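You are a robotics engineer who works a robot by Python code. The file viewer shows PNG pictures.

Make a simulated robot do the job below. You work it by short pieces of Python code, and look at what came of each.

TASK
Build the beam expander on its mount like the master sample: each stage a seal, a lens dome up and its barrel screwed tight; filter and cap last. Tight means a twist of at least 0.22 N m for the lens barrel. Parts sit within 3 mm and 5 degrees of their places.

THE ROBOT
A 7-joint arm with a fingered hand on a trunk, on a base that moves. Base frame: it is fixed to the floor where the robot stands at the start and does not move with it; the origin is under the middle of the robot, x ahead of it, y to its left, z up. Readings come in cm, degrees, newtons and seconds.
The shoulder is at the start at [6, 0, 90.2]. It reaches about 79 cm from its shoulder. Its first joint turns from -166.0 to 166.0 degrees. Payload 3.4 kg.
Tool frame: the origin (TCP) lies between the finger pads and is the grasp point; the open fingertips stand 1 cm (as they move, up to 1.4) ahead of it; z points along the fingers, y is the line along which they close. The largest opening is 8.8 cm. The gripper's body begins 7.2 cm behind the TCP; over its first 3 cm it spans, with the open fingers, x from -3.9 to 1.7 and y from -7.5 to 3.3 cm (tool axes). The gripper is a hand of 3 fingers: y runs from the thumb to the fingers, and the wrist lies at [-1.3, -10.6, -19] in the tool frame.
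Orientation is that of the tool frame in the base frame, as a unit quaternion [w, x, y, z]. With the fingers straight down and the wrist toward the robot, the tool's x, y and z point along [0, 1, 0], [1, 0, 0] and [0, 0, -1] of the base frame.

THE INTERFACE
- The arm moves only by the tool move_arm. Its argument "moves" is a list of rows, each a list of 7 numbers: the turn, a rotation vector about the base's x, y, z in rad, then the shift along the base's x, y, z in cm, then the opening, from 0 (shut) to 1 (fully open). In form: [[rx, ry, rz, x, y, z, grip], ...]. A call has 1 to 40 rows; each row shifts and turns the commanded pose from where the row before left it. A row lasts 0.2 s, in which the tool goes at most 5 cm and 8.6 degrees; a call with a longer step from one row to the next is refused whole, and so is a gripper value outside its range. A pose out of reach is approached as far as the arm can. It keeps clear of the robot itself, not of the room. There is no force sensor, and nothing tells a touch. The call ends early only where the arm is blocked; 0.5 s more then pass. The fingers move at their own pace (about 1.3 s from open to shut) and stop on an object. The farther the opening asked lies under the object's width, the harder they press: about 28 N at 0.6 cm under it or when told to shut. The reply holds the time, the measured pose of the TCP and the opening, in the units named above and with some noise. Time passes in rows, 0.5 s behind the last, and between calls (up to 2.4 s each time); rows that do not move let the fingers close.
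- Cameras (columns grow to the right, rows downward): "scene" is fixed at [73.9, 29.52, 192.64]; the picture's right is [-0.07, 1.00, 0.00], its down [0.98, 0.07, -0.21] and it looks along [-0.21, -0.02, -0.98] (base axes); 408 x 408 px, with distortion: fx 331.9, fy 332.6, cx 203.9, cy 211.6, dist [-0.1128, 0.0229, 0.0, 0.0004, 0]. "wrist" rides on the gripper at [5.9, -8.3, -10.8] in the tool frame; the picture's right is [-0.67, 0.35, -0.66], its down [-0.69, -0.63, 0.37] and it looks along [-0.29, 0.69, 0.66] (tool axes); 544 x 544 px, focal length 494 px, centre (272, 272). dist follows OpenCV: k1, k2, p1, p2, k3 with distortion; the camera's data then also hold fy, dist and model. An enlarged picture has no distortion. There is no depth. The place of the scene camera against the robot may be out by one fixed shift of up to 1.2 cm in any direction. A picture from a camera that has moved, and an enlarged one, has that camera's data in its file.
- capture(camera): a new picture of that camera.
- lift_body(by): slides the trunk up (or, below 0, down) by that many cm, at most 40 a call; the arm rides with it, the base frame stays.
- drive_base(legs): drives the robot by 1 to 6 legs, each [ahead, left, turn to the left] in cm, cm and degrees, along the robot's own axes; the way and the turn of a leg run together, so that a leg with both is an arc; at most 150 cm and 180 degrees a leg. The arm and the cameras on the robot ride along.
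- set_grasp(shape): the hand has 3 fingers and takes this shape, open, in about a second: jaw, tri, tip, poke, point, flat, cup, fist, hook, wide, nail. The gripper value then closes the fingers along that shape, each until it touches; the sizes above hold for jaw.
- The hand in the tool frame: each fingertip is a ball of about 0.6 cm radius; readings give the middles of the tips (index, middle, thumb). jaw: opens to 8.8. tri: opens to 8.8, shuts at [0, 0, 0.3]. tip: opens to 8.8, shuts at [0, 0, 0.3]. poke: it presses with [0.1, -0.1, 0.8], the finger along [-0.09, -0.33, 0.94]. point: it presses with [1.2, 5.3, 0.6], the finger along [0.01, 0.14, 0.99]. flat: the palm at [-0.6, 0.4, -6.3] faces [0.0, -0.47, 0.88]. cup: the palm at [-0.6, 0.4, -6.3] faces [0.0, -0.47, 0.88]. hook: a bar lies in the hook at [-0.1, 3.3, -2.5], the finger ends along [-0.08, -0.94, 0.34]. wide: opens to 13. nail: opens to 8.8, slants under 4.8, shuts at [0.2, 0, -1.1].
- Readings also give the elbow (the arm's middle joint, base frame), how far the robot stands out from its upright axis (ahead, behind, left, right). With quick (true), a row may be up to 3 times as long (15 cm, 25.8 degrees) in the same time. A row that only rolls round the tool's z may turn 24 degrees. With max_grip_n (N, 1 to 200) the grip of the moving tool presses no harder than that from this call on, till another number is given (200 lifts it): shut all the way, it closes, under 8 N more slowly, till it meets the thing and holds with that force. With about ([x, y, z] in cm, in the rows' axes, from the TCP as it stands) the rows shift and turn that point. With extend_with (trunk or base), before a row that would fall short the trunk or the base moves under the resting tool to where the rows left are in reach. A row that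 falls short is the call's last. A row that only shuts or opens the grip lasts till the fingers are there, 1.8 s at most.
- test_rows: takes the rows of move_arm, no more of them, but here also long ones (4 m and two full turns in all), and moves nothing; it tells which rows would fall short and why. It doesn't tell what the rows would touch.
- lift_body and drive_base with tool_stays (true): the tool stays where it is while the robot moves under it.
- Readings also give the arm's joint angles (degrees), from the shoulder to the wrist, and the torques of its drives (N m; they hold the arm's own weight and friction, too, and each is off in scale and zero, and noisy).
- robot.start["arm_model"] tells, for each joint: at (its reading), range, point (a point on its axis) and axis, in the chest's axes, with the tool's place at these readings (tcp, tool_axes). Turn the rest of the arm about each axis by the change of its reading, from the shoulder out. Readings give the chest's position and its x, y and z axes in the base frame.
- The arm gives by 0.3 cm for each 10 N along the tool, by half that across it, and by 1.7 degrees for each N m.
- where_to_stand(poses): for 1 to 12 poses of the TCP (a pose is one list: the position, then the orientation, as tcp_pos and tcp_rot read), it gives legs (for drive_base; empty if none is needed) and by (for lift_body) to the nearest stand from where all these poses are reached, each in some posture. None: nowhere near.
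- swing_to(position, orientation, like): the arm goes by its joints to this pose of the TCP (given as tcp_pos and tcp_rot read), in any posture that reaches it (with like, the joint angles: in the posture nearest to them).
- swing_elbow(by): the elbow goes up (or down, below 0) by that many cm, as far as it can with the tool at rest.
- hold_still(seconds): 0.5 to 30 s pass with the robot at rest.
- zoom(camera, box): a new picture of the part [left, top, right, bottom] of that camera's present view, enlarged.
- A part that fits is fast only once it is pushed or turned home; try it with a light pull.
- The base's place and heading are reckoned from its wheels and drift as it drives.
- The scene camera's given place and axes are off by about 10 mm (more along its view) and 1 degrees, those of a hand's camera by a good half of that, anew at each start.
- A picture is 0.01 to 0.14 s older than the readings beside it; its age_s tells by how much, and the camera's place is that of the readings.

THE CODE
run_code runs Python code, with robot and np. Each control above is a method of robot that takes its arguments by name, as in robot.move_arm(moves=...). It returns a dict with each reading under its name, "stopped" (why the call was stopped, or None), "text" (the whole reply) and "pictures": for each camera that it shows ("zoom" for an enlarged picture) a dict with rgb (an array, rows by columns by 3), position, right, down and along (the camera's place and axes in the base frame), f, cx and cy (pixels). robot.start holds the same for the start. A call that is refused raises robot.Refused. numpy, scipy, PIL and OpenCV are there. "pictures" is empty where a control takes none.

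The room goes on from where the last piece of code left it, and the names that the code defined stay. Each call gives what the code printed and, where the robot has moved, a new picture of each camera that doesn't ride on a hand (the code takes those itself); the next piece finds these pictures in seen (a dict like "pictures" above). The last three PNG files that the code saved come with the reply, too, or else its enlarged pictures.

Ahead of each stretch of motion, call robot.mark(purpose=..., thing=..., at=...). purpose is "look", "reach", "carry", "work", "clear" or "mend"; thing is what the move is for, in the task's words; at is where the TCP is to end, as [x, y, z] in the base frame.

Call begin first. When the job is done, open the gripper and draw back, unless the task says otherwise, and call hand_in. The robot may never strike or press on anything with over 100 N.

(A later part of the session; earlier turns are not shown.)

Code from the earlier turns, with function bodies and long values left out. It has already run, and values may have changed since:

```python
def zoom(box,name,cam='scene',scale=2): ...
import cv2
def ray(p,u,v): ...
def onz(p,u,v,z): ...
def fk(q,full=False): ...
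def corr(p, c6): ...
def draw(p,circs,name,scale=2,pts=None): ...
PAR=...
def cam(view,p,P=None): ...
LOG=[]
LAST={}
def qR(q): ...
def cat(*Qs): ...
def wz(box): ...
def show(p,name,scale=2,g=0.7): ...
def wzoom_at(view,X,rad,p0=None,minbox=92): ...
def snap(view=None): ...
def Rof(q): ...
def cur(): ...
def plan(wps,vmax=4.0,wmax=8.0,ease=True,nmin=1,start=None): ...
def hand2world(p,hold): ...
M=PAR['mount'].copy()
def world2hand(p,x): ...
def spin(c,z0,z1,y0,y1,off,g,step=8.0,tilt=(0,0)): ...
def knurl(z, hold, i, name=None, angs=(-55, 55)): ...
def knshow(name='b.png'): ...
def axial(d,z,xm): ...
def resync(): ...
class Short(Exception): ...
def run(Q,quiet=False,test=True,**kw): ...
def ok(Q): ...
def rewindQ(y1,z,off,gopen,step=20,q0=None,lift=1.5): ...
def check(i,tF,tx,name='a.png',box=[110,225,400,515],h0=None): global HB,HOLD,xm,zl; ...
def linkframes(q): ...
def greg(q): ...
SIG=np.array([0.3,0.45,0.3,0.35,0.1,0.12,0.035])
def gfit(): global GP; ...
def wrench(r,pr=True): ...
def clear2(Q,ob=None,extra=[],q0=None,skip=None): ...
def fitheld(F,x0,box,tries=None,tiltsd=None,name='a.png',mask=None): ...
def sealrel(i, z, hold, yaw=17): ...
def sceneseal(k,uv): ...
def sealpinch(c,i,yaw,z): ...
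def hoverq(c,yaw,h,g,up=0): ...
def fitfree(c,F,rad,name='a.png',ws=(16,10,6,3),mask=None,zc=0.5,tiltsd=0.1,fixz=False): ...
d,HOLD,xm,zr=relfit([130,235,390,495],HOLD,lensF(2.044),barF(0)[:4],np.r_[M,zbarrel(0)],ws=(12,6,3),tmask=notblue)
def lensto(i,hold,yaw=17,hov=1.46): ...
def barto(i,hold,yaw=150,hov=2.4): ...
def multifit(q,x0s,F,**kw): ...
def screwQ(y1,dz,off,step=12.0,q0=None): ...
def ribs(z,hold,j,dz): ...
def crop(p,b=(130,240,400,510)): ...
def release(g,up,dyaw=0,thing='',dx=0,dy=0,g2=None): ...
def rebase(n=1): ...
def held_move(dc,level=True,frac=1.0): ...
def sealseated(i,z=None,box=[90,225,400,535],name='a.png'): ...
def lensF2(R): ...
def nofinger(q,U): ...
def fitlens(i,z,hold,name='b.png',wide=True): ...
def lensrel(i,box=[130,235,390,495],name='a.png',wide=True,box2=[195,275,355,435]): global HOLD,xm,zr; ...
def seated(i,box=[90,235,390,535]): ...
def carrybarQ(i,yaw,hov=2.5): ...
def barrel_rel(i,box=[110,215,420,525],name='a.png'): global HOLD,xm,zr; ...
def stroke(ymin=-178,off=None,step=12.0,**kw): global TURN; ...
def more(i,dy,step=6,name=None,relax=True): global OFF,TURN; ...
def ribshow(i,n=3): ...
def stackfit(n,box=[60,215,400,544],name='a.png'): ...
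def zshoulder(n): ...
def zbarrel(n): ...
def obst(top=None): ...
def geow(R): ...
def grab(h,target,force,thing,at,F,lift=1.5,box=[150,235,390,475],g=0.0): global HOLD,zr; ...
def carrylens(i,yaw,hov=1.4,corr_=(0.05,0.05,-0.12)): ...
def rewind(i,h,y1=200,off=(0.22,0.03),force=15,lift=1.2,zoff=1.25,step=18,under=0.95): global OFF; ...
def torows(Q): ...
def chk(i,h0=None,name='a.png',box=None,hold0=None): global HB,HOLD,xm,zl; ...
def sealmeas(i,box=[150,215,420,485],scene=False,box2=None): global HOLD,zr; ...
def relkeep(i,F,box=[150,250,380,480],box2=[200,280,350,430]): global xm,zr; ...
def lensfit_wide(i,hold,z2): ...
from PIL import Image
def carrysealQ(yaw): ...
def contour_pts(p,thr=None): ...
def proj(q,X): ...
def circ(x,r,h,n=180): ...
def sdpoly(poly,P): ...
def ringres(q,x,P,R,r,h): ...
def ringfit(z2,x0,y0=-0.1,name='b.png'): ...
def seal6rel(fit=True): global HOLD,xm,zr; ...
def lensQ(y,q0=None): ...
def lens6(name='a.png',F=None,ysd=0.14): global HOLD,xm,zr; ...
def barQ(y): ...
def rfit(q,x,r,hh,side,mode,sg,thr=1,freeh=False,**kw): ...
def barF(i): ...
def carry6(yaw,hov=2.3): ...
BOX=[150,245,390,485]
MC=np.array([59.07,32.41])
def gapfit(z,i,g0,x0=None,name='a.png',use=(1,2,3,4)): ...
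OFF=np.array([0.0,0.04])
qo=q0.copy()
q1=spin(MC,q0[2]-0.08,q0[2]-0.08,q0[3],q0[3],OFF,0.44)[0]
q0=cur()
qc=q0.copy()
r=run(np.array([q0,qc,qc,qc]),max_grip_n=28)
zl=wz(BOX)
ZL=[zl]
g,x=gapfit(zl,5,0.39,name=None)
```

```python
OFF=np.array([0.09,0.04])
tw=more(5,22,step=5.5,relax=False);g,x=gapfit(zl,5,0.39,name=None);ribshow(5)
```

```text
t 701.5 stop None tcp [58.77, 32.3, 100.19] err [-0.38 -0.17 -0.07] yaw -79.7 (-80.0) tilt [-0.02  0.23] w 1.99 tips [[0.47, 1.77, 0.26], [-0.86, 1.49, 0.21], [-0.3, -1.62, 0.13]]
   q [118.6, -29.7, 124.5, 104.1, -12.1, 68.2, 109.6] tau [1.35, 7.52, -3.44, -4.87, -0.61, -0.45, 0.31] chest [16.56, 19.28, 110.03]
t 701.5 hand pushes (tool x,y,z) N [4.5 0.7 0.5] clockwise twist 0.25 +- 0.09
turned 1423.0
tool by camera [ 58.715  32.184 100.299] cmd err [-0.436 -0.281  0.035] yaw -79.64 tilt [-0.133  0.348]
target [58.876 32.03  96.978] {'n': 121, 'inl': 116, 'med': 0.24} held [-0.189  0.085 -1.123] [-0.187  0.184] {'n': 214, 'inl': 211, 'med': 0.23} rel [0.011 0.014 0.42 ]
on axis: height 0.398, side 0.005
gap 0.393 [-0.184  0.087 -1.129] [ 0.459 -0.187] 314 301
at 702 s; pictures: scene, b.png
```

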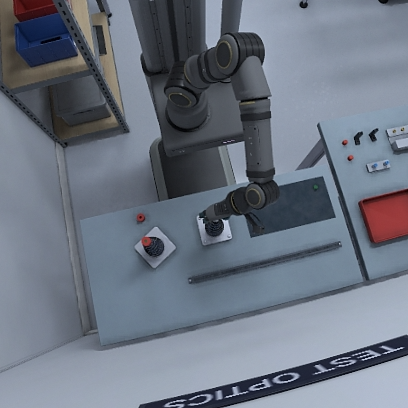

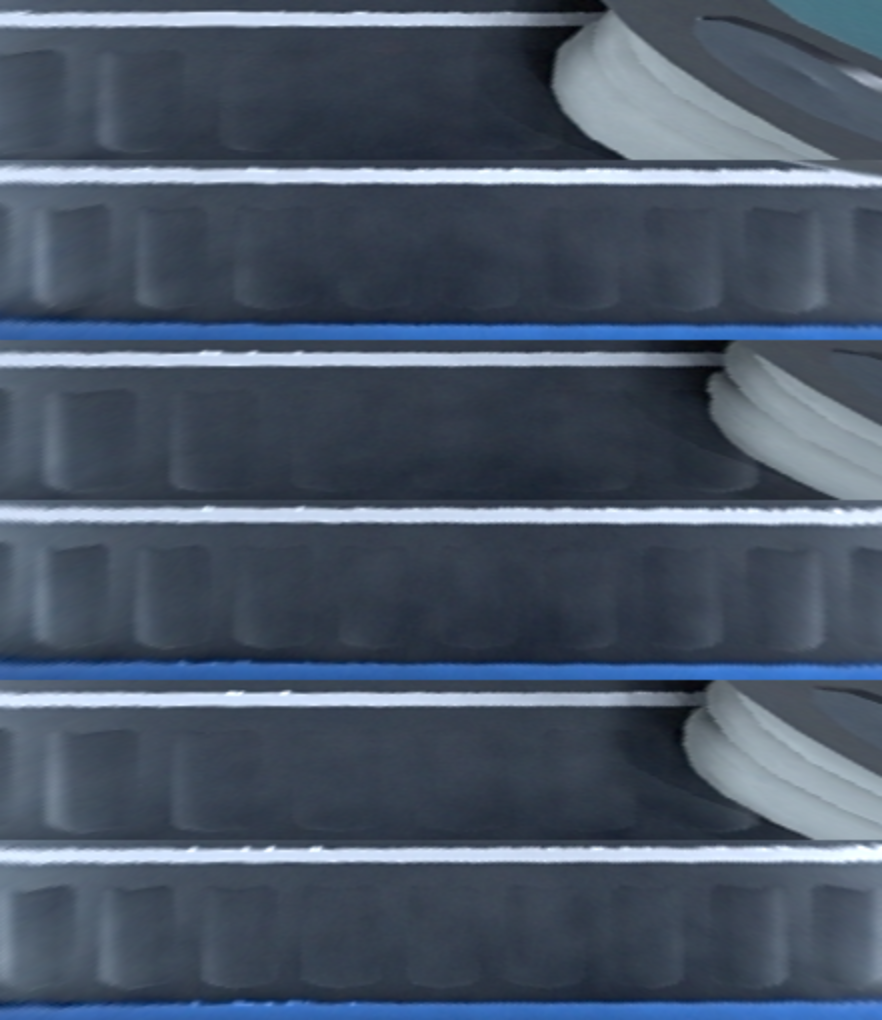

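```python
tw=more(5,22,step=5.5,relax=False);g,x=gapfit(zl,5,0.39,name=None);ribshow(5)
```

```text
t 703.0 stop None tcp [58.77, 32.4, 100.37] err [-0.4  -0.03  0.11] yaw -101.4 (-102.0) tilt [-0.1   0.13] w 2.02 tips [[0.53, 1.78, 0.39], [-0.86, 1.49, 0.21], [-0.15, -1.55, 0.19]]
   q [124.7, -39.0, 123.9, 93.6, -0.3, 82.0, 118.5] tau [2.02, 8.87, -5.28, -4.32, -1.01, -0.29, 0.32] chest [16.58, 19.32, 110.03]
t 703.0 hand pushes (tool x,y,z) N [ 5.   1.1 -1. ] clockwise twist 0.25 +- 0.09
turned 1445.0
tool by camera [ 58.747  32.37  100.293] cmd err [-0.419 -0.061  0.035] yaw -101.29 tilt [-0.12  -0.016]
target [58.945 32.135 96.968] {'n': 119, 'inl': 110, 'med': 0.14} held [-0.3    0.085 -1.127] [-0.226  0.165] {'n': 208, 'inl': 204, 'med': 0.23} rel [0.017 0.011 0.421]
on axis: height 0.396, side 0.004
gap 0.391 [-0.294  0.087 -1.134] [ 0.18  -0.036] 310 292
at 703 s; pictures: scene, b.png
```

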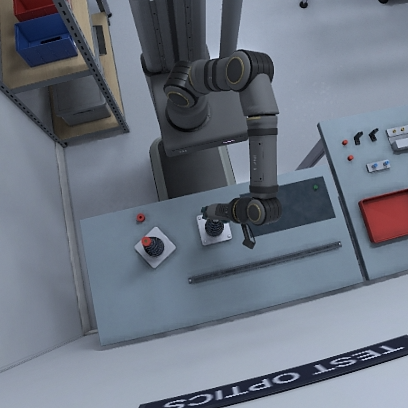

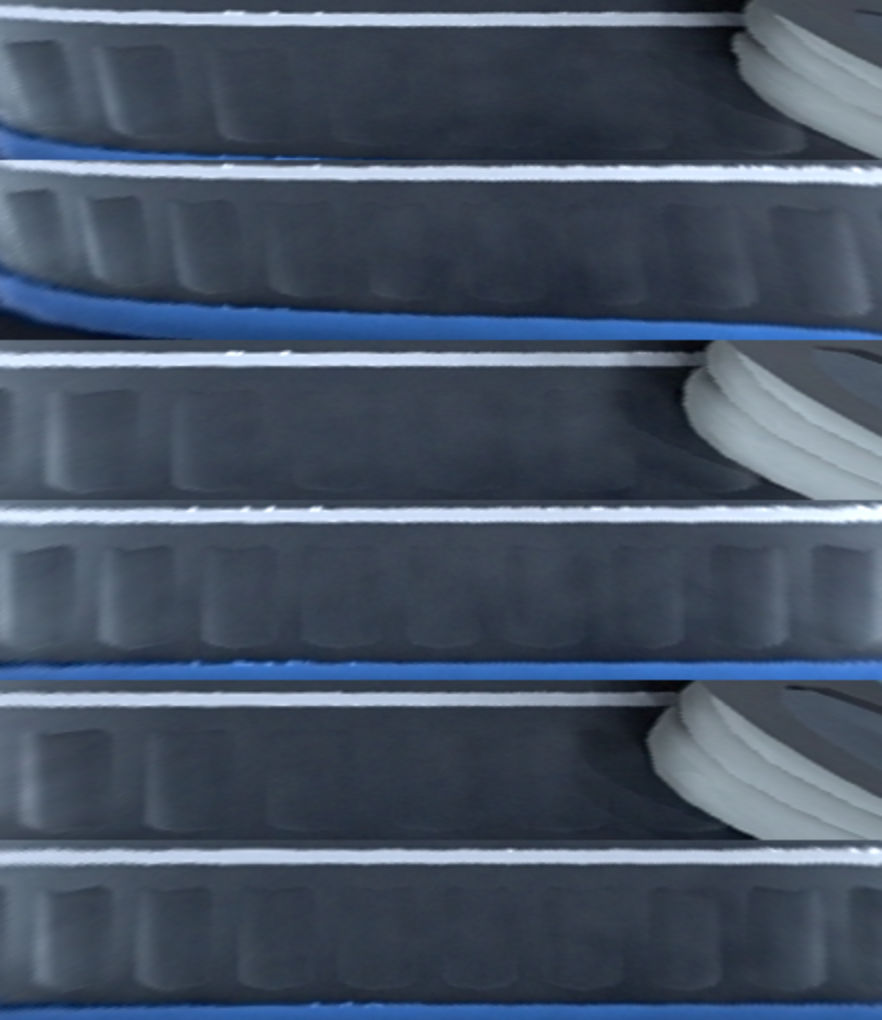

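```python
OFF=np.array([0.14,0.04])
tw=more(5,20,step=5,relax=False);g,x=gapfit(zl,5,0.39,name=None);ribshow(5,2)
```

```text
t 704.3 stop None tcp [58.88, 32.44, 100.34] err [-0.33  0.07  0.09] yaw -121.4 (-122.0) tilt [-0.11  0.03] w 1.9 tips [[0.63, 1.84, 0.31], [-1.06, 1.37, 0.19], [0.0, -1.64, 0.21]]
   q [132.2, -45.1, 124.4, 84.4, 9.0, 94.0, 129.6] tau [3.76, 9.16, -6.2, -3.29, -1.49, -0.64, 0.5] chest [16.6, 19.47, 109.94]
t 704.3 hand pushes (tool x,y,z) N [8.4 1.5 1.4] clockwise twist 0.37 +- 0.08
turned 1465.0
tool by camera [ 58.844  32.425 100.345] cmd err [-0.366  0.055  0.093] yaw -121.49 tilt [-0.092  0.076]
target [58.907 32.12  96.995] {'n': 109, 'inl': 107, 'med': 0.22} held [-0.286  0.105 -1.126] [-0.125  0.2  ] {'n': 210, 'inl': 203, 'med': 0.22} rel [0.039 0.012 0.448]
on axis: height 0.396, side 0.006
gap 0.390 [-0.276  0.108 -1.135] [ 0.149 -0.099] 307 289
at 704 s; pictures: scene, b.png
```

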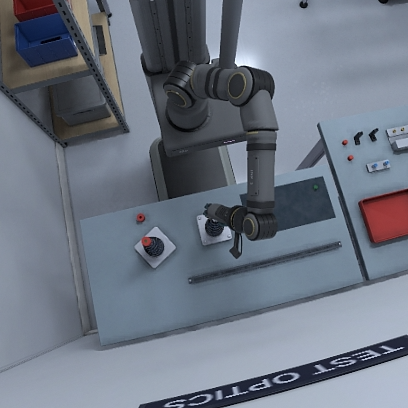

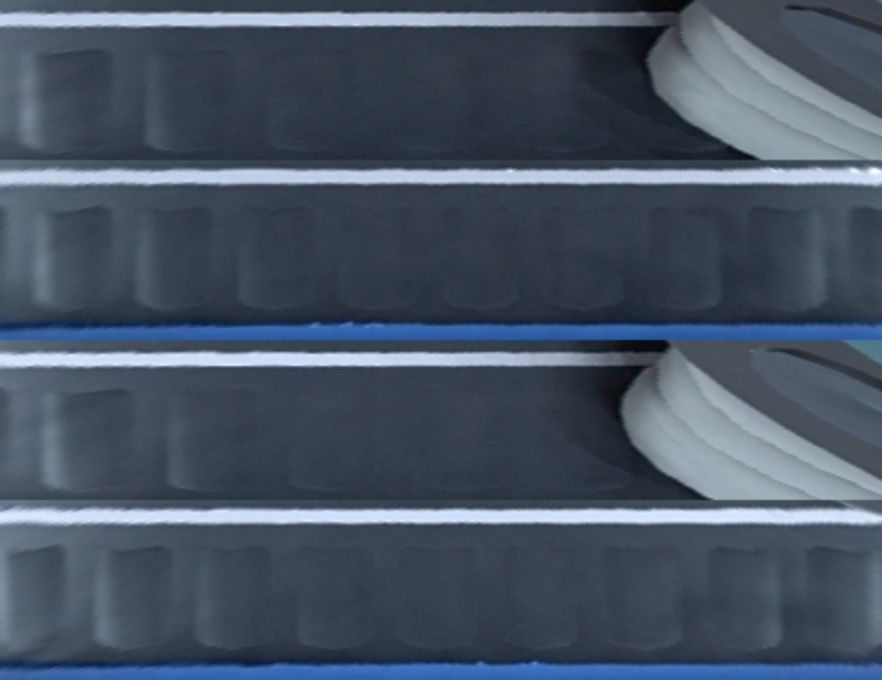

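```python
tw=more(5,8,step=4,relax=False);g,x=gapfit(zl,5,0.39,name=None);ribshow(5,2)
```

```text
t 705.0 stop None tcp [58.9, 32.47, 100.33] err [-0.3   0.12  0.08] yaw -129.5 (-130.0) tilt [0.19 0.18] w 1.9 tips [[0.63, 1.84, 0.31], [-1.06, 1.37, 0.19], [0.0, -1.64, 0.21]]
   q [133.7, -48.1, 122.1, 81.7, 14.3, 98.1, 133.4] tau [3.88, 9.36, -6.48, -2.62, -1.45, -0.45, 0.45] chest [16.63, 19.47, 109.99]
t 705.0 hand pushes (tool x,y,z) N [8.  1.7 1.5] clockwise twist 0.36 +- 0.08
turned 1473.0
tool by camera [ 58.766  32.527 100.32 ] cmd err [-0.437  0.176  0.07 ] yaw -129.40 tilt [0.152 0.21 ]
target [58.804 32.209 96.975] {'n': 109, 'inl': 105, 'med': 0.23} held [-0.304  0.112 -1.124] [-0.148  0.087] {'n': 210, 'inl': 204, 'med': 0.23} rel [0.037 0.    0.442]
on axis: height 0.397, side 0.011
gap 0.390 [-0.293  0.11  -1.131] [ 0.265 -0.138] 303 289
at 705 s; pictures: scene, b.png
```

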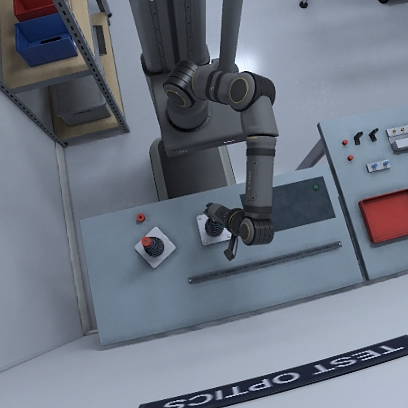

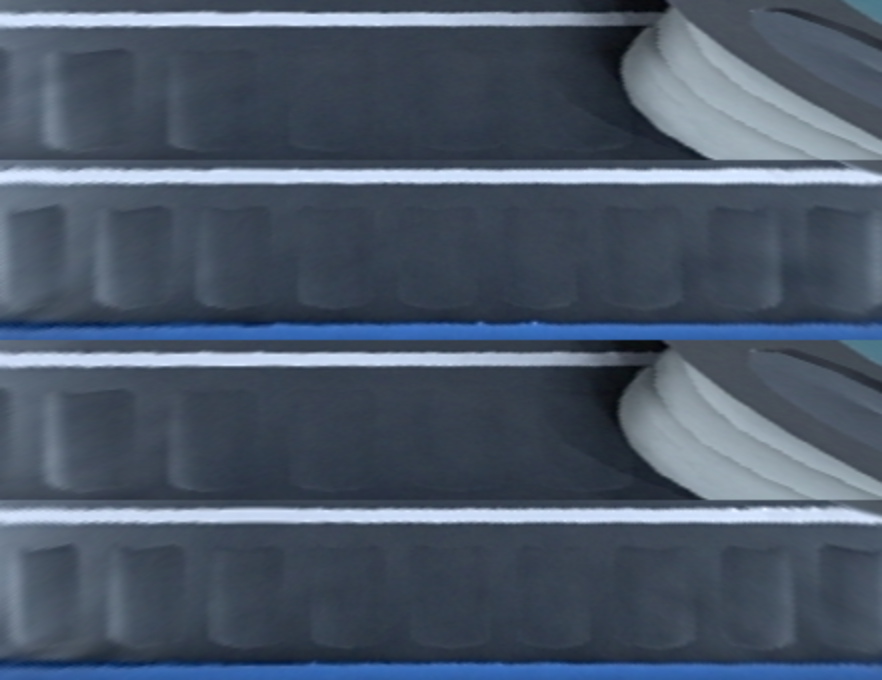

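```python
tw=more(5,22,step=5.5,relax=False);g,x=gapfit(zl,5,0.39,name=None);ribshow(5,2)
```

```text
t 706.4 stop None tcp [59.01, 31.63, 100.47] err [-0.16 -0.68  0.23] yaw -152.5 (-152.0) tilt [ 0.26 -0.02] w 1.21 tips [[0.45, 0.99, 0.26], [-1.06, 1.37, 0.19], [1.19, 0.25, -0.33]]
   q [140.5, -52.5, 119.9, 76.3, 25.9, 107.6, 148.0] tau [-3.98, 12.04, -0.66, -5.55, 2.51, 0.31, -0.41] chest [16.56, 19.17, 109.98]
t 706.4 hand pushes (tool x,y,z) N [-10.5  -8.1   1.1] clockwise twist 0.04 +- 0.07
turned 1495.0
tool by camera [ 58.939  31.585 100.445] cmd err [-0.232 -0.72   0.201] yaw -152.43 tilt [0.238 0.026]
target [58.867 32.26  97.038] {'n': 122, 'inl': 120, 'med': 0.21} held [-0.411 -0.132 -0.831] [-1.877 -0.893] {'n': 66, 'inl': 29, 'med': 0.8} rel [ 0.28  -0.981  0.8  ]
on axis: height 0.222, side 0.917
gap 0.546 [-0.35  -0.116 -0.825] [0.383 0.509] 57 37
at 706 s; pictures: scene, b.png
```

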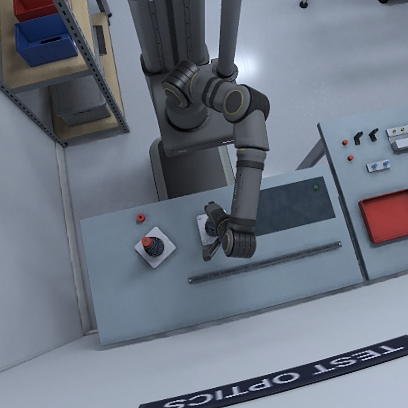

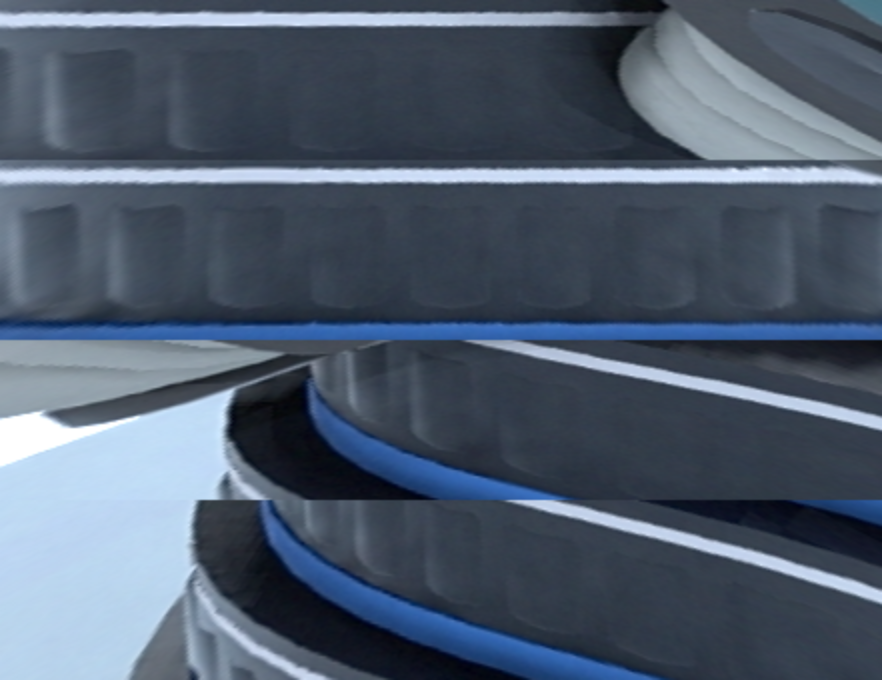

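```python
show(zl,'b.png',2,0.7)
x=world2hand(zl,np.r_[xm[:2],xm[2]+2.17,0,0]);print(x)
g,x=gapfit(zl,5,0.39,np.r_[x[:3],0,0]);print(Rof(cur()),cur(),LAST['tcp_pos'])
```

```text
[ 0.589 -0.336 -1.233  0.004 -0.001]
gap 0.378 [ 0.57  -0.354 -1.216] [0.411 0.21 ] 264 250
[[ 0.469 -0.883  0.   ]
 [-0.883 -0.469  0.   ]
 [ 0.     0.    -1.   ]] [  59.171   32.305  100.244 -152.       0.167    0.       0.   ] [59.01, 31.63, 100.47]
at 706 s; pictures: b.png, a.png
```

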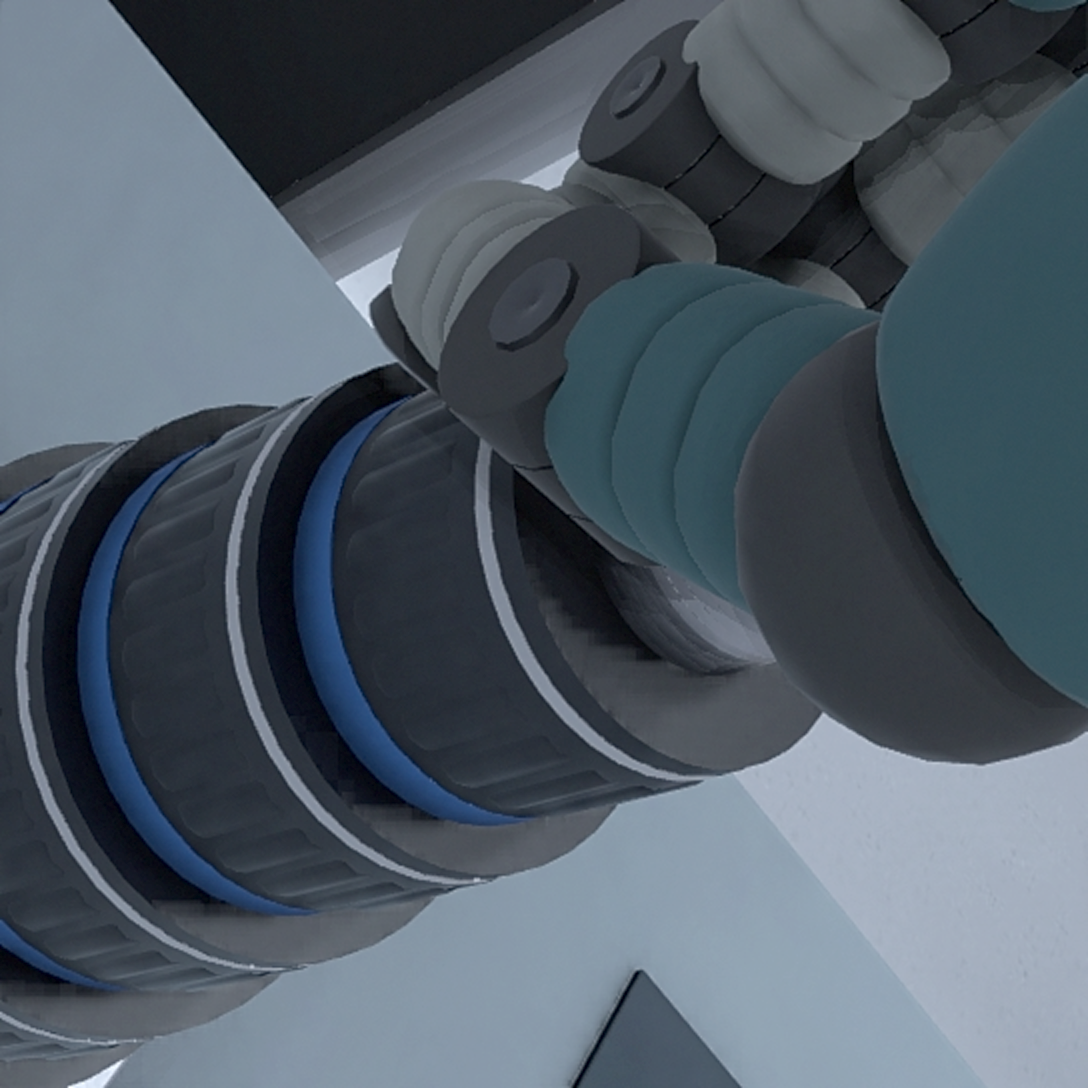

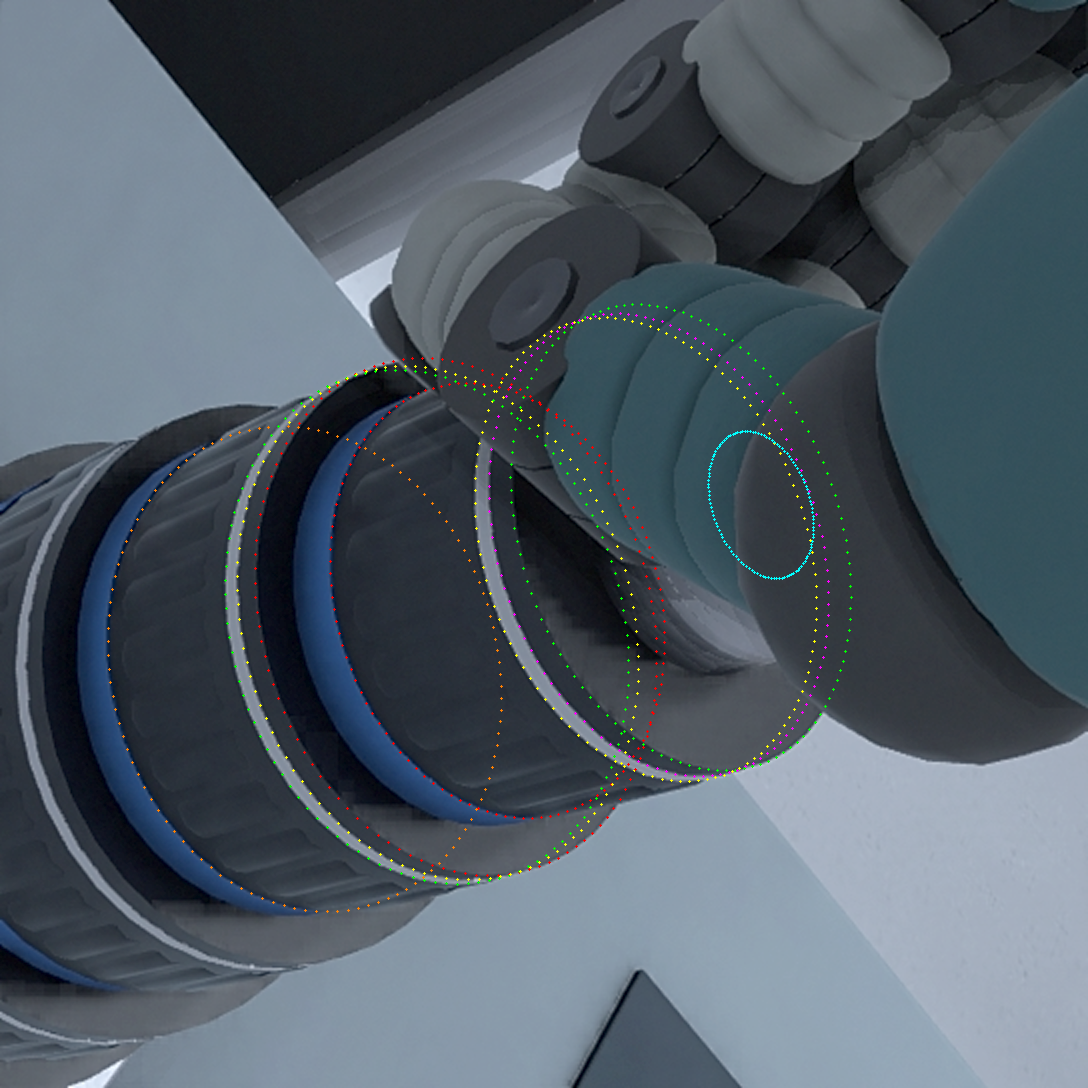

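```python
zb,xb_=zl,x.copy()
q0=cur();ex=Rof(q0)[:,0]
W=[q0]+[np.r_[q0[:3]+ex*a+[0,0,b_],q0[3]+dy,g_,0,0] for a,b_,dy,g_ in [(0.9,0.25,0,0.3),(1.4,0.7,0,0.5),(1.5,1.6,2,0.56),(1.2,2.8,7,0.56),(0.8,3.7,12,0.56)]]
robot.mark(purpose='clear',thing='sixth lens barrel',at=list(map(float,W[-1][:3])))
r=run(np.array(W));wrench(r)
stackfit(5,box=[60,215,400,544])
```

```text
t 708.0 stop None tcp [59.51, 31.5, 103.94] err [-0.04 -0.1  -0.  ] yaw -139.8 (-140.0) tilt [ 0.36 -0.04] w 4.88 tips [[0.45, 3.03, 0.3], [-0.92, 3.01, 0.26], [0.01, -3.21, 0.22]]
   q [138.1, -48.2, 119.3, 75.0, 17.4, 107.6, 138.2] tau [-0.05, 11.04, -3.98, -2.9, -0.48, 0.33, -0.03] chest [16.67, 19.38, 109.89]
t 708.0 hand pushes (tool x,y,z) N [-0.1  0.2 -0.2] clockwise twist -0.12 +- 0.08
tool by camera [ 59.346  31.484 104.1  ] cmd err [-0.201 -0.115  0.157] yaw -140.01 tilt [0.302 0.099]
5 [58.794 32.271 99.222] [0.166 0.235] {'n': 186, 'inl': 176, 'med': 0.23}
4 [58.77  32.255 97.012] [-0.247 -0.069] {'n': 124, 'inl': 119, 'med': 0.24}
on axis: height 0.398, side 0.015
at 708 s; pictures: scene, a.png
```

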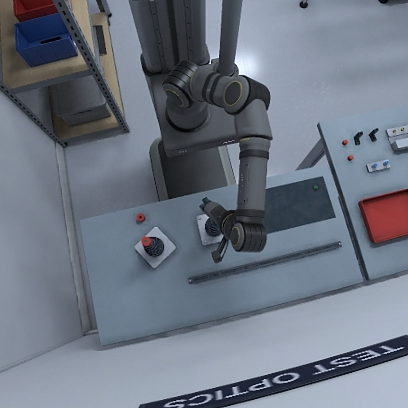

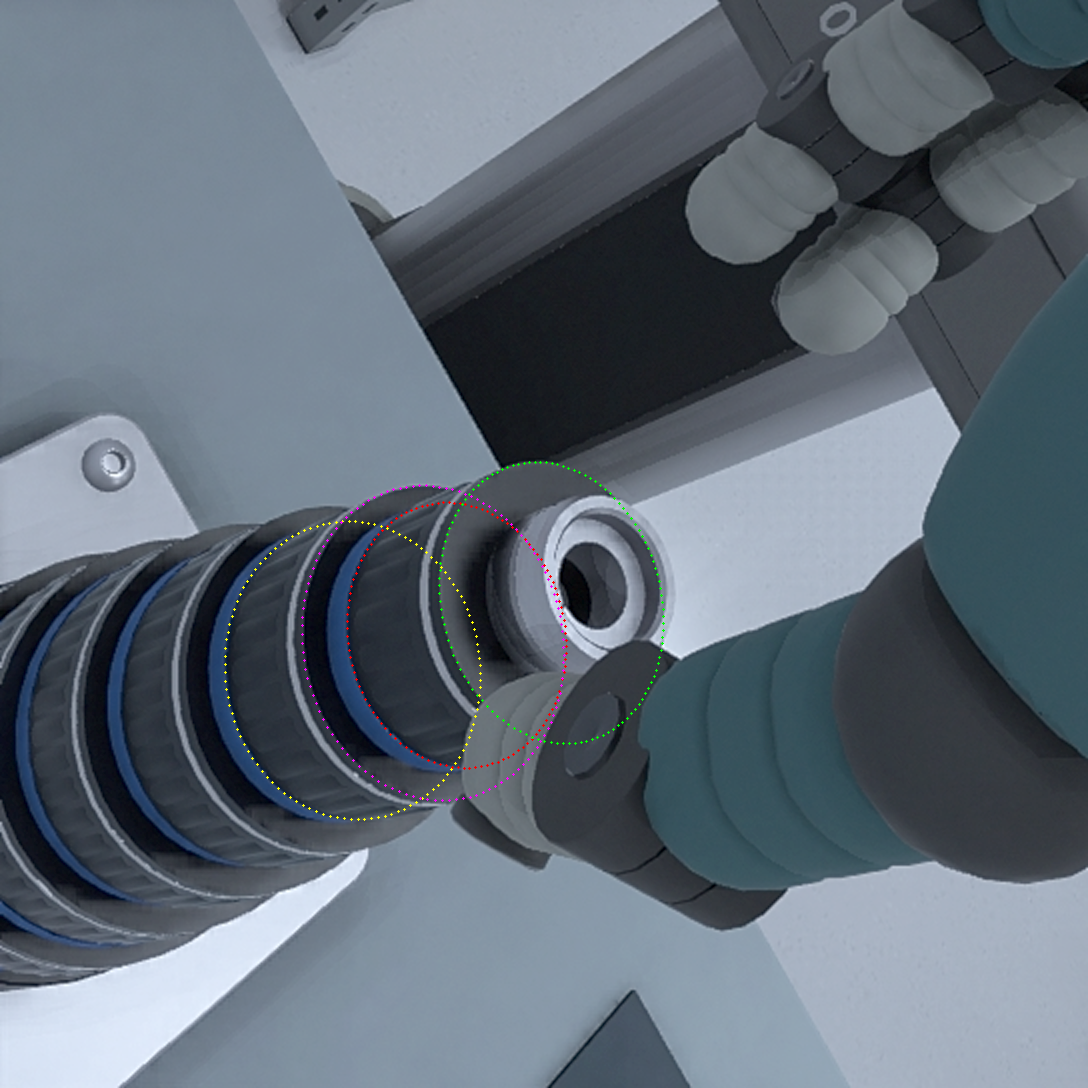

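```python
znow=wz([120,300,320,500])
xw=np.r_[58.794,32.271,99.20,0,0];g,xn=gapfit(znow,5,0.39,np.r_[world2hand(znow,xw)[:3],0,0],name=None)
g,x705=gapfit(ZL[-2],5,0.39,np.r_[-0.293,0.11,-1.131,0,0],name=None)
def unwrap(z,xh,k,a0=-25,a1=115,sc=8):
    xw=hand2world(z,xh);qw=corr(z,PAR['cw']);R=2.95-0.3*k;dz=-(5-k)*2.165
    a=np.radians(np.arange(a0,a1,1/sc));hh=np.linspace(1.6,0.0,90)
    X=np.stack(np.broadcast_arrays(xw[0]+R*np.cos(a)[None],xw[1]+R*np.sin(a)[None],xw[2]+dz+hh[:,None]),-1)
    uv=proj(qw,X).astype(np.float32)-0.5
    im=cv2.remap(np.asarray(z['rgb']).astype(np.uint8),uv[...,0],uv[...,1],cv2.INTER_CUBIC).astype(float).mean(2)
    im=im-cv2.GaussianBlur(im,(0,0),25);return np.clip(128+im*12,0,255).astype(np.uint8)
qq=corr(znow,PAR['cw']);print(np.degrees(np.arctan2(qq['position'][1]-32.27,qq['position'][0]-58.8)))
ims=[]
for k in (5,4,3):
    for z_,x_ in ((ZL[-2],x705),(zb,xb_),(znow,xn)): ims.append(unwrap(z_,x_,k,-70,70))
    ims.append(np.zeros((12,ims[0].shape[1]),np.uint8))
Image.fromarray(np.vstack(ims)).save('a.png')
```

```text
gap 0.378 [ 0.909 -0.155 -4.863] [ 0.418 -0.169] 298 280
gap 0.391 [-0.293  0.111 -1.132] [ 0.265 -0.137] 303 289
1.5521158296653155
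at 708 s; pictures: a.png
```

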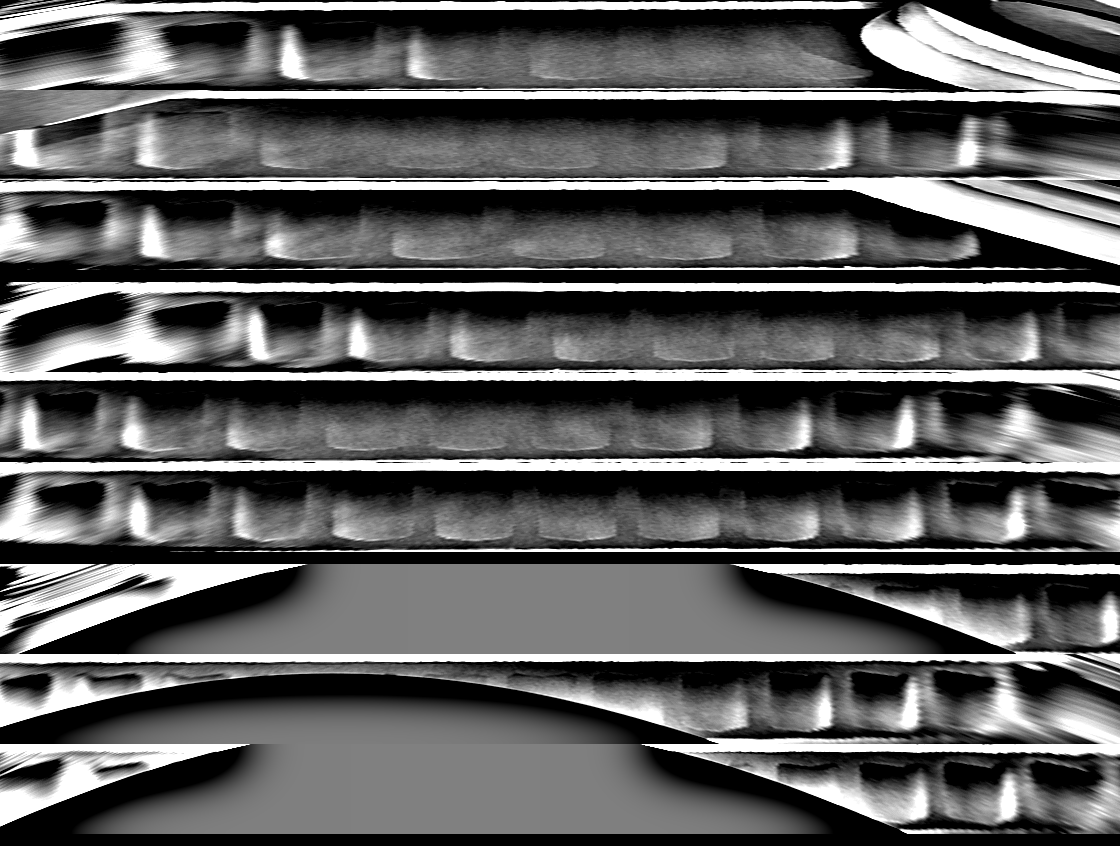

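```python
print(SIG)
prev=None
for cm,r_ in LOG:
    if 'joint torques' not in r_: continue
    q=np.array(r_['joint angles']);e=np.array(r_['joint torques'])-greg(q)@GP;F,tw=wrench(r_,pr=False)
    R_=qR(r_['tcp_rot']);y=cm['yaw']
    dq=0 if prev is None else q[6]-prev;prev=q[6]
    if (y<-40 and np.hypot(*(np.array(r_['tcp_pos'][:2])-M))<3):
        print('%6.1f z%.1f yaw %4.0f w %.1f dq7 %5.0f e7 %5.2f F %s tw %.2f'%(r_['time'],r_['tcp_pos'][2],y,r_['gripper_width'],dq,e[6],F.round(1),tw))
t,R_,pts,axs=fk(np.array(LAST['joint angles']),True);print(R_.T@axs[6],R_.T@np.cross(axs[6],(t-pts[6])))
```

```text
[0.3   0.45  0.3   0.35  0.1   0.12  0.035]
  67.8 z89.9 yaw  -60 w 5.0 dq7   170 e7 -0.07 F [-2.1 -2.6  3. ] tw 0.12
  70.4 z89.8 yaw -175 w 4.9 dq7   106 e7  0.00 F [-1.3  1.3  3.8] tw 0.13
  71.1 z89.9 yaw -175 w 4.8 dq7    -0 e7  0.00 F [-2.5 -0.5 -7.3] tw -0.01
  84.9 z89.8 yaw -180 w 5.1 dq7   208 e7 -0.07 F [-4.1  0.2 -2.1] tw 0.11
  94.4 z89.7 yaw -180 w 5.1 dq7    33 e7 -0.11 F [-5.9  3.   2. ] tw 0.13
 109.2 z89.8 yaw -178 w 5.2 dq7   176 e7 -0.01 F [ 0.5 -0.3 -1.7] tw -0.05
 122.1 z89.8 yaw  -70 w 5.2 dq7    31 e7  0.05 F [ 0.8 -5.6 -0.5] tw 0.11
 123.7 z89.8 yaw -120 w 5.3 dq7    28 e7  0.11 F [-2.7 -2.4 -0.8] tw 0.30
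 124.4 z89.8 yaw -120 w 5.1 dq7    -0 e7  0.15 F [-1.3 -3.1 -0.2] tw 0.26
 125.4 z89.8 yaw -132 w 4.7 dq7     7 e7  0.22 F [-0.8 -4.9 -1.2] tw 0.41
 127.7 z94.8 yaw -111 w 8.1 dq7   -16 e7 -0.01 F [ 0.1 -0.3  0.4] tw -0.04
 211.0 z91.9 yaw -178 w 4.3 dq7   271 e7  0.01 F [-1.6  0.9 -1.9] tw 0.10
 225.7 z91.9 yaw -178 w 4.4 dq7   310 e7  0.00 F [-0.4 -3.6 -2.5] tw 0.09
 239.8 z92.0 yaw -178 w 4.3 dq7   278 e7 -0.04 F [-3.3 -1.  -1.3] tw 0.14
 253.2 z92.0 yaw -100 w 4.2 dq7   254 e7 -0.05 F [-3.5 -1.2 -2. ] tw 0.14
 254.8 z91.9 yaw -136 w 4.1 dq7    20 e7 -0.14 F [-5.  -0.2 -0.8] tw 0.06
 256.0 z91.8 yaw -160 w 4.0 dq7    16 e7 -0.11 F [-4.7 -1.2 -3.5] tw 0.08
 257.0 z92.0 yaw -178 w 4.0 dq7    12 e7 -0.02 F [-2.8  0.1 -3.5] tw 0.12
 263.9 z91.9 yaw  -54 w 4.1 dq7    11 e7  0.02 F [-1.4 -1.3  1. ] tw 0.17
 264.9 z92.0 yaw  -72 w 4.0 dq7     6 e7  0.01 F [-2.8 -2.7  0.5] tw 0.23
 265.9 z91.9 yaw  -90 w 4.0 dq7     7 e7  0.06 F [-3.  -0.3  1.5] tw 0.29
 267.0 z91.9 yaw -103 w 4.0 dq7     6 e7  0.08 F [-3.  -1.5  0.8] tw 0.29
 267.9 z91.9 yaw -115 w 4.0 dq7     6 e7  0.10 F [-3.1 -0.4  1. ] tw 0.30
 268.9 z92.0 yaw -128 w 4.0 dq7     7 e7  0.11 F [-4.2  0.5  1.7] tw 0.33
 270.2 z92.1 yaw -149 w 4.0 dq7    13 e7  0.18 F [-4.  -1.3 -1.2] tw 0.45
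 271.4 z92.1 yaw -170 w 3.9 dq7    14 e7  0.17 F [-6.  -0.9  0.4] tw 0.50
 274.6 z95.5 yaw -154 w 8.0 dq7   -10 e7 -0.04 F [-0.3  0.1  1.3] tw -0.07
 330.9 z94.5 yaw -178 w 3.8 dq7   332 e7 -0.02 F [-3.3  1.2 -1.1] tw 0.11
 346.2 z94.2 yaw -178 w 3.7 dq7   345 e7 -0.07 F [-3.5 -3.5 -1.8] tw 0.06
 361.2 z94.2 yaw -178 w 3.6 dq7   322 e7 -0.01 F [-2.6 -2.8 -0.8] tw 0.05
 374.8 z94.0 yaw  -80 w 3.2 dq7   272 e7  0.02 F [-6.2 -1.  -1.4] tw 0.31
 376.1 z94.1 yaw -103 w 3.2 dq7    11 e7  0.21 F [-2.4  1.  -1.5] tw 0.40
 377.3 z94.1 yaw -126 w 3.2 dq7    13 e7  0.24 F [-2.7 -0.2 -3.9] tw 0.43
 378.6 z94.0 yaw -149 w 3.2 dq7    14 e7  0.29 F [-2. -0. -2.] tw 0.51
 381.2 z97.5 yaw -133 w 6.2 dq7   -11 e7 -0.04 F [-0.1  0.1  0.6] tw -0.11
 428.9 z96.3 yaw -178 w 3.4 dq7   338 e7  0.04 F [-1.5  1.1  0.3] tw 0.09
 443.8 z96.5 yaw -178 w 3.4 dq7   323 e7 -0.07 F [-4.6  0.5 -0.4] tw 0.14
 458.6 z96.5 yaw -178 w 3.4 dq7   322 e7 -0.02 F [-3.7 -0.2 -5.2] tw 0.06
 471.9 z96.0 yaw  -85 w 3.0 dq7   264 e7 -0.04 F [-8.4 -3.7  0.6] tw 0.28
 473.4 z96.0 yaw -107 w 2.8 dq7     9 e7 -0.16 F [-9.6 -2.7  1.7] tw 0.28
 474.9 z96.0 yaw -129 w 2.8 dq7    12 e7 -0.13 F [-12.    1.6  -0.2] tw 0.28
 476.3 z96.1 yaw -151 w 2.7 dq7    15 e7 -0.29 F [-12.   -1.8   0.4] tw 0.14
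 481.1 z96.0 yaw  -70 w 2.9 dq7   -43 e7 -0.05 F [-1.5 -2.8 -1.4] tw -0.05
 482.4 z96.1 yaw  -86 w 3.0 dq7     6 e7 -0.06 F [-5.2 -3.6 -0.5] tw 0.22
 483.6 z96.1 yaw -102 w 3.1 dq7     8 e7  0.11 F [-5.  -2.6 -1.4] tw 0.40
 484.7 z96.1 yaw -118 w 3.1 dq7     8 e7  0.13 F [-5.4 -3.1 -0.5] tw 0.41
 487.4 z99.6 yaw -104 w 8.1 dq7    -8 e7  0.03 F [-0.4 -0.3 -0. ] tw 0.00
 544.4 z98.5 yaw -178 w 2.9 dq7   345 e7  0.00 F [-1.6  0.3  2.9] tw 0.08
 559.6 z98.3 yaw -170 w 2.7 dq7   328 e7  0.13 F [ 2.8  1.2 -1.5] tw 0.10
 574.4 z98.1 yaw -171 w 2.8 dq7   331 e7  0.01 F [0.2 0.1 0.1] tw 0.09
 588.4 z98.0 yaw  -75 w 2.5 dq7   228 e7  0.10 F [-1.  -0.7 -5.3] tw 0.06
 589.8 z98.1 yaw  -97 w 2.4 dq7    20 e7  0.29 F [ 3.2  0.5 -4.4] tw 0.25
 591.1 z98.0 yaw -121 w 2.5 dq7    23 e7  0.40 F [ 4.5  0.4 -3.7] tw 0.37
 592.2 z98.0 yaw -139 w 2.5 dq7    18 e7  0.37 F [ 2.8  0.8 -3.5] tw 0.37
 593.3 z98.1 yaw -155 w 2.5 dq7    20 e7  0.22 F [-0.7  1.1 -1.9] tw 0.35
 596.2 z101.6 yaw -141 w 5.1 dq7   -10 e7  0.00 F [0.2 0.1 0.3] tw -0.01
 649.4 z100.5 yaw -176 w 2.2 dq7   319 e7  0.04 F [0.7 0.2 5.9] tw 0.15
 664.2 z100.6 yaw -176 w 2.4 dq7   323 e7  0.02 F [-1.8  0.1 -0.7] tw 0.13
 679.3 z100.4 yaw -176 w 2.2 dq7   323 e7 -0.04 F [-0.8  0.4  5.2] tw 0.08
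 700.0 z100.2 yaw  -58 w 1.9 dq7    11 e7  0.06 F [-2.5 -1.3  0.1] tw 0.17
 701.5 z100.2 yaw  -80 w 2.0 dq7     5 e7  0.31 F [4.5 0.7 0.5] tw 0.25
 703.0 z100.4 yaw -102 w 2.0 dq7     9 e7  0.32 F [ 5.   1.1 -1. ] tw 0.25
 704.3 z100.3 yaw -122 w 1.9 dq7    11 e7  0.50 F [8.4 1.5 1.4] tw 0.37
 705.0 z100.3 yaw -130 w 1.9 dq7     4 e7  0.45 F [8.  1.7 1.5] tw 0.36
 706.4 z100.5 yaw -152 w 1.2 dq7    15 e7 -0.41 F [-10.5  -8.1   1.1] tw 0.04
 708.0 z103.9 yaw -140 w 4.9 dq7   -10 e7 -0.03 F [-0.1  0.2 -0.2] tw -0.12
[0.    0.602 0.799] [ 2.966  1.011 -0.762]
at 708 s; pictures: none, as the robot has not moved
```

```python
STAGE=6;LENSON=0
zf=zoom([299,172,331,204],'a.png');zc=zoom([125,202,157,234],'b.png');zs=zoom([130,225,170,265],'c.png')
print(zf['rgb'].shape)
```

```text
(408, 408, 3)
at 708 s; pictures: a.png, b.png, c.png
```

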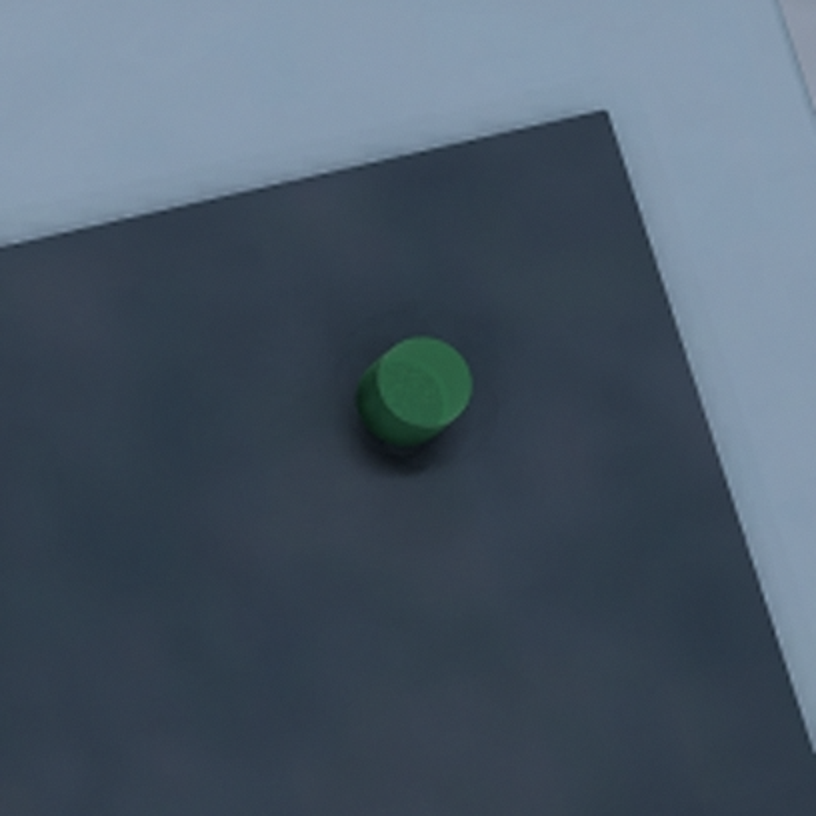

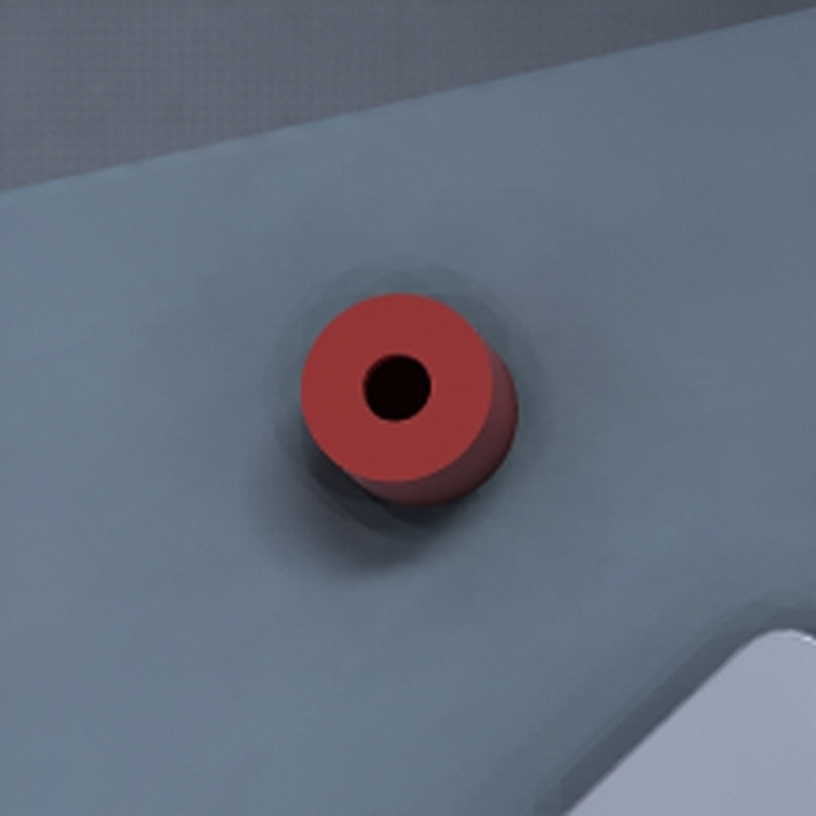

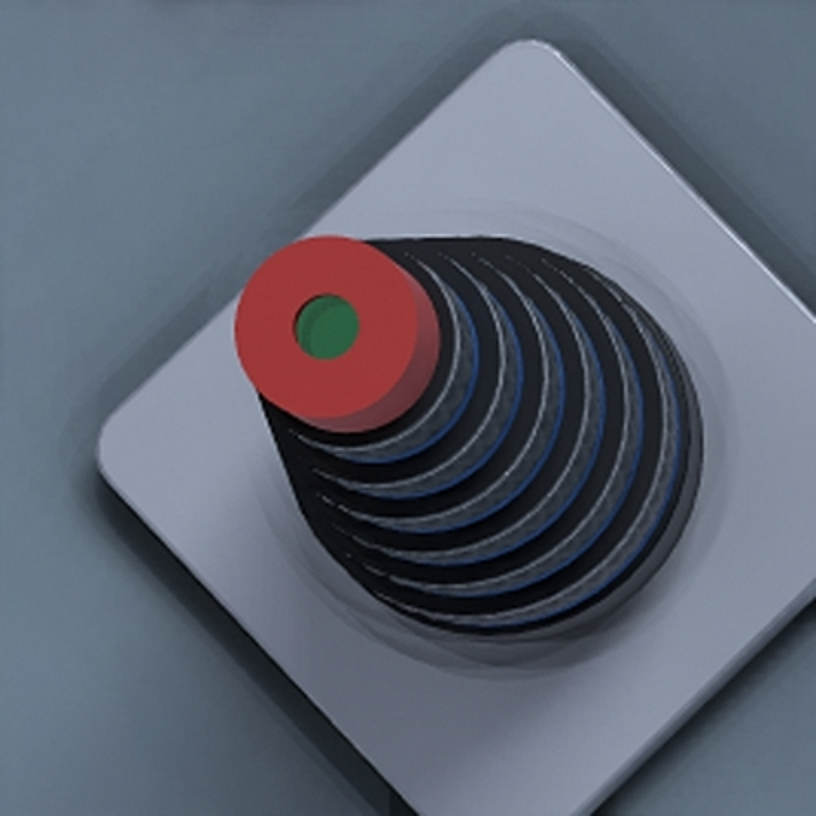

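```python
qf=cam('scene',zf);qc_=cam('scene',zc)
def cyl(q,top,bot,zb,rt):
    # top: centre px (816 scale), bot: px centre of the bottom circle
    B=onz(q,bot[0]/2,bot[1]/2,zb);o=np.array(q['position']);d=ray(q,top[0]/2,top[1]/2)
    s=np.dot(B[:2]-o[:2],d[:2])/np.dot(d[:2],d[:2]);T=o+d*s
    return B,T,np.linalg.norm(onz(q,(top[0]+rt)/2,top[1]/2,T[2])-T)
print(cyl(qf,(425,383),(404,402),85.23,47.5));print(cyl(qc_,(396.5,387.5),(422.5,412),85.03,95.5))
```

```text
(array([42.878, 65.961, 85.23 ]), array([42.869, 65.952, 86.143]), np.float64(0.6525319722614882))
(array([57.481,  7.82 , 85.03 ]), array([57.487,  7.815, 86.785]), np.float64(1.2482457091494736))
at 708 s; pictures: none, as the robot has not moved
```

```python
c=np.r_[42.87,65.96,85.23];R=0.65
def filtQ(y):
    q0=cur();q=hoverq(c,y,(0.17,0,-1.0),(2*R+1.3)/8.8,2.1);u=q[:2]-q0[:2];y0=q0[3]
    W=[np.r_[q0[:2]+u*0.25,q0[2]-0.3,y0+(y-y0)*0.28,0.5,0,0],np.r_[q0[:2]+u*0.9,q[2]+4.5,y+(y0-y)*0.1,q[4],0,0],q]
    return plan(W,vmax=4.0)
for y in (-60,-40,-20,0,20):
    Q=filtQ(y);qg=Q[-1].copy();qg[2]-=2.1;print(y,clear2(cat(Q,np.array([Q[-1],qg])),skip=(1,40)),ok(Q))
```

```text
-60 ('n', 14, 'sample', (16.1, 0, [0, 3.5, -4]), 'stack', (1.3, 0, [0, np.float64(3.021520685216184), 0.0]), 'forearm', (18.4, 0), 'ikerr', 0.0, array([101., -83., 119.,  44.,  31.,  94., 120.])) True
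-40 ('n', 15, 'sample', (16.1, 0, [0, 3.5, -4]), 'stack', (1.3, 0, [0, np.float64(3.0292074507676943), 0.0]), 'forearm', (18.4, 0), 'ikerr', 0.0, array([ 90., -77., 120.,  63.,  26.,  76., 103.])) True
-20 ('n', 18, 'sample', (16.1, 0, [0, 3.5, -4]), 'stack', (1.2, 1, [0, np.float64(2.9827329030268293), 0.0]), 'forearm', (18.4, 0), 'ikerr', 0.0, array([ 82., -72., 119.,  78.,  24.,  57.,  86.])) True
0 ('n', 20, 'sample', (16.1, 0, [0, 3.5, -4]), 'stack', (1.2, 1, [0, np.float64(2.99247234009185), 0.0]), 'forearm', (18.4, 0), 'ikerr', 0.0, array([ 78., -67., 120.,  91.,  25.,  39.,  67.])) True
20 ('n', 22, 'sample', (16.1, 0, [0, 3.5, -4]), 'stack', (1.2, 1, [0, np.float64(2.9999902076761886), 0.0]), 'forearm', (18.4, 0), 'ikerr', 0.0, array([ 79., -59., 125., 101.,  30.,  21.,  41.])) True
at 708 s; pictures: scene
```

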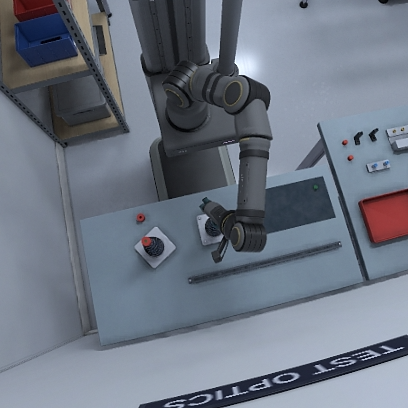

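```python
Q=filtQ(-20.);robot.mark(purpose='reach',thing='filter',at=[42.9,66.1,86.2])
r=run(Q);print(r['elbow'])
p=snap();z=wzoom_at('wrist',c+[0,0,0.5],1.8,p);qw=corr(z,PAR['cw'])
draw(qw,[(c[:2],0.65,85.23),(c[:2],0.65,86.15)],'a.png')
```

```text
t 712.5 stop None tcp [42.75, 65.87, 88.47] err [-0.18 -0.25  0.14] yaw -20.2 (-20.0) tilt [0.03 0.16] w 2.69 tips [[0.45, 1.79, 0.36], [-0.91, 1.87, 0.31], [-0.01, -2.01, 0.19]]
   q [86.4, -62.7, 129.1, 79.6, 8.7, 56.6, 93.5] tau [0.72, 11.84, -4.82, -2.93, -0.4, 0.13, -0.05] chest [16.52, 19.39, 110.07]
[16.57, 44.5, 120.11]
tool by camera [42.591 66.015 88.364] cmd err [-0.338 -0.105  0.034] yaw -20.13 tilt [0.027 0.238]
at 713 s; pictures: scene, a.png
```

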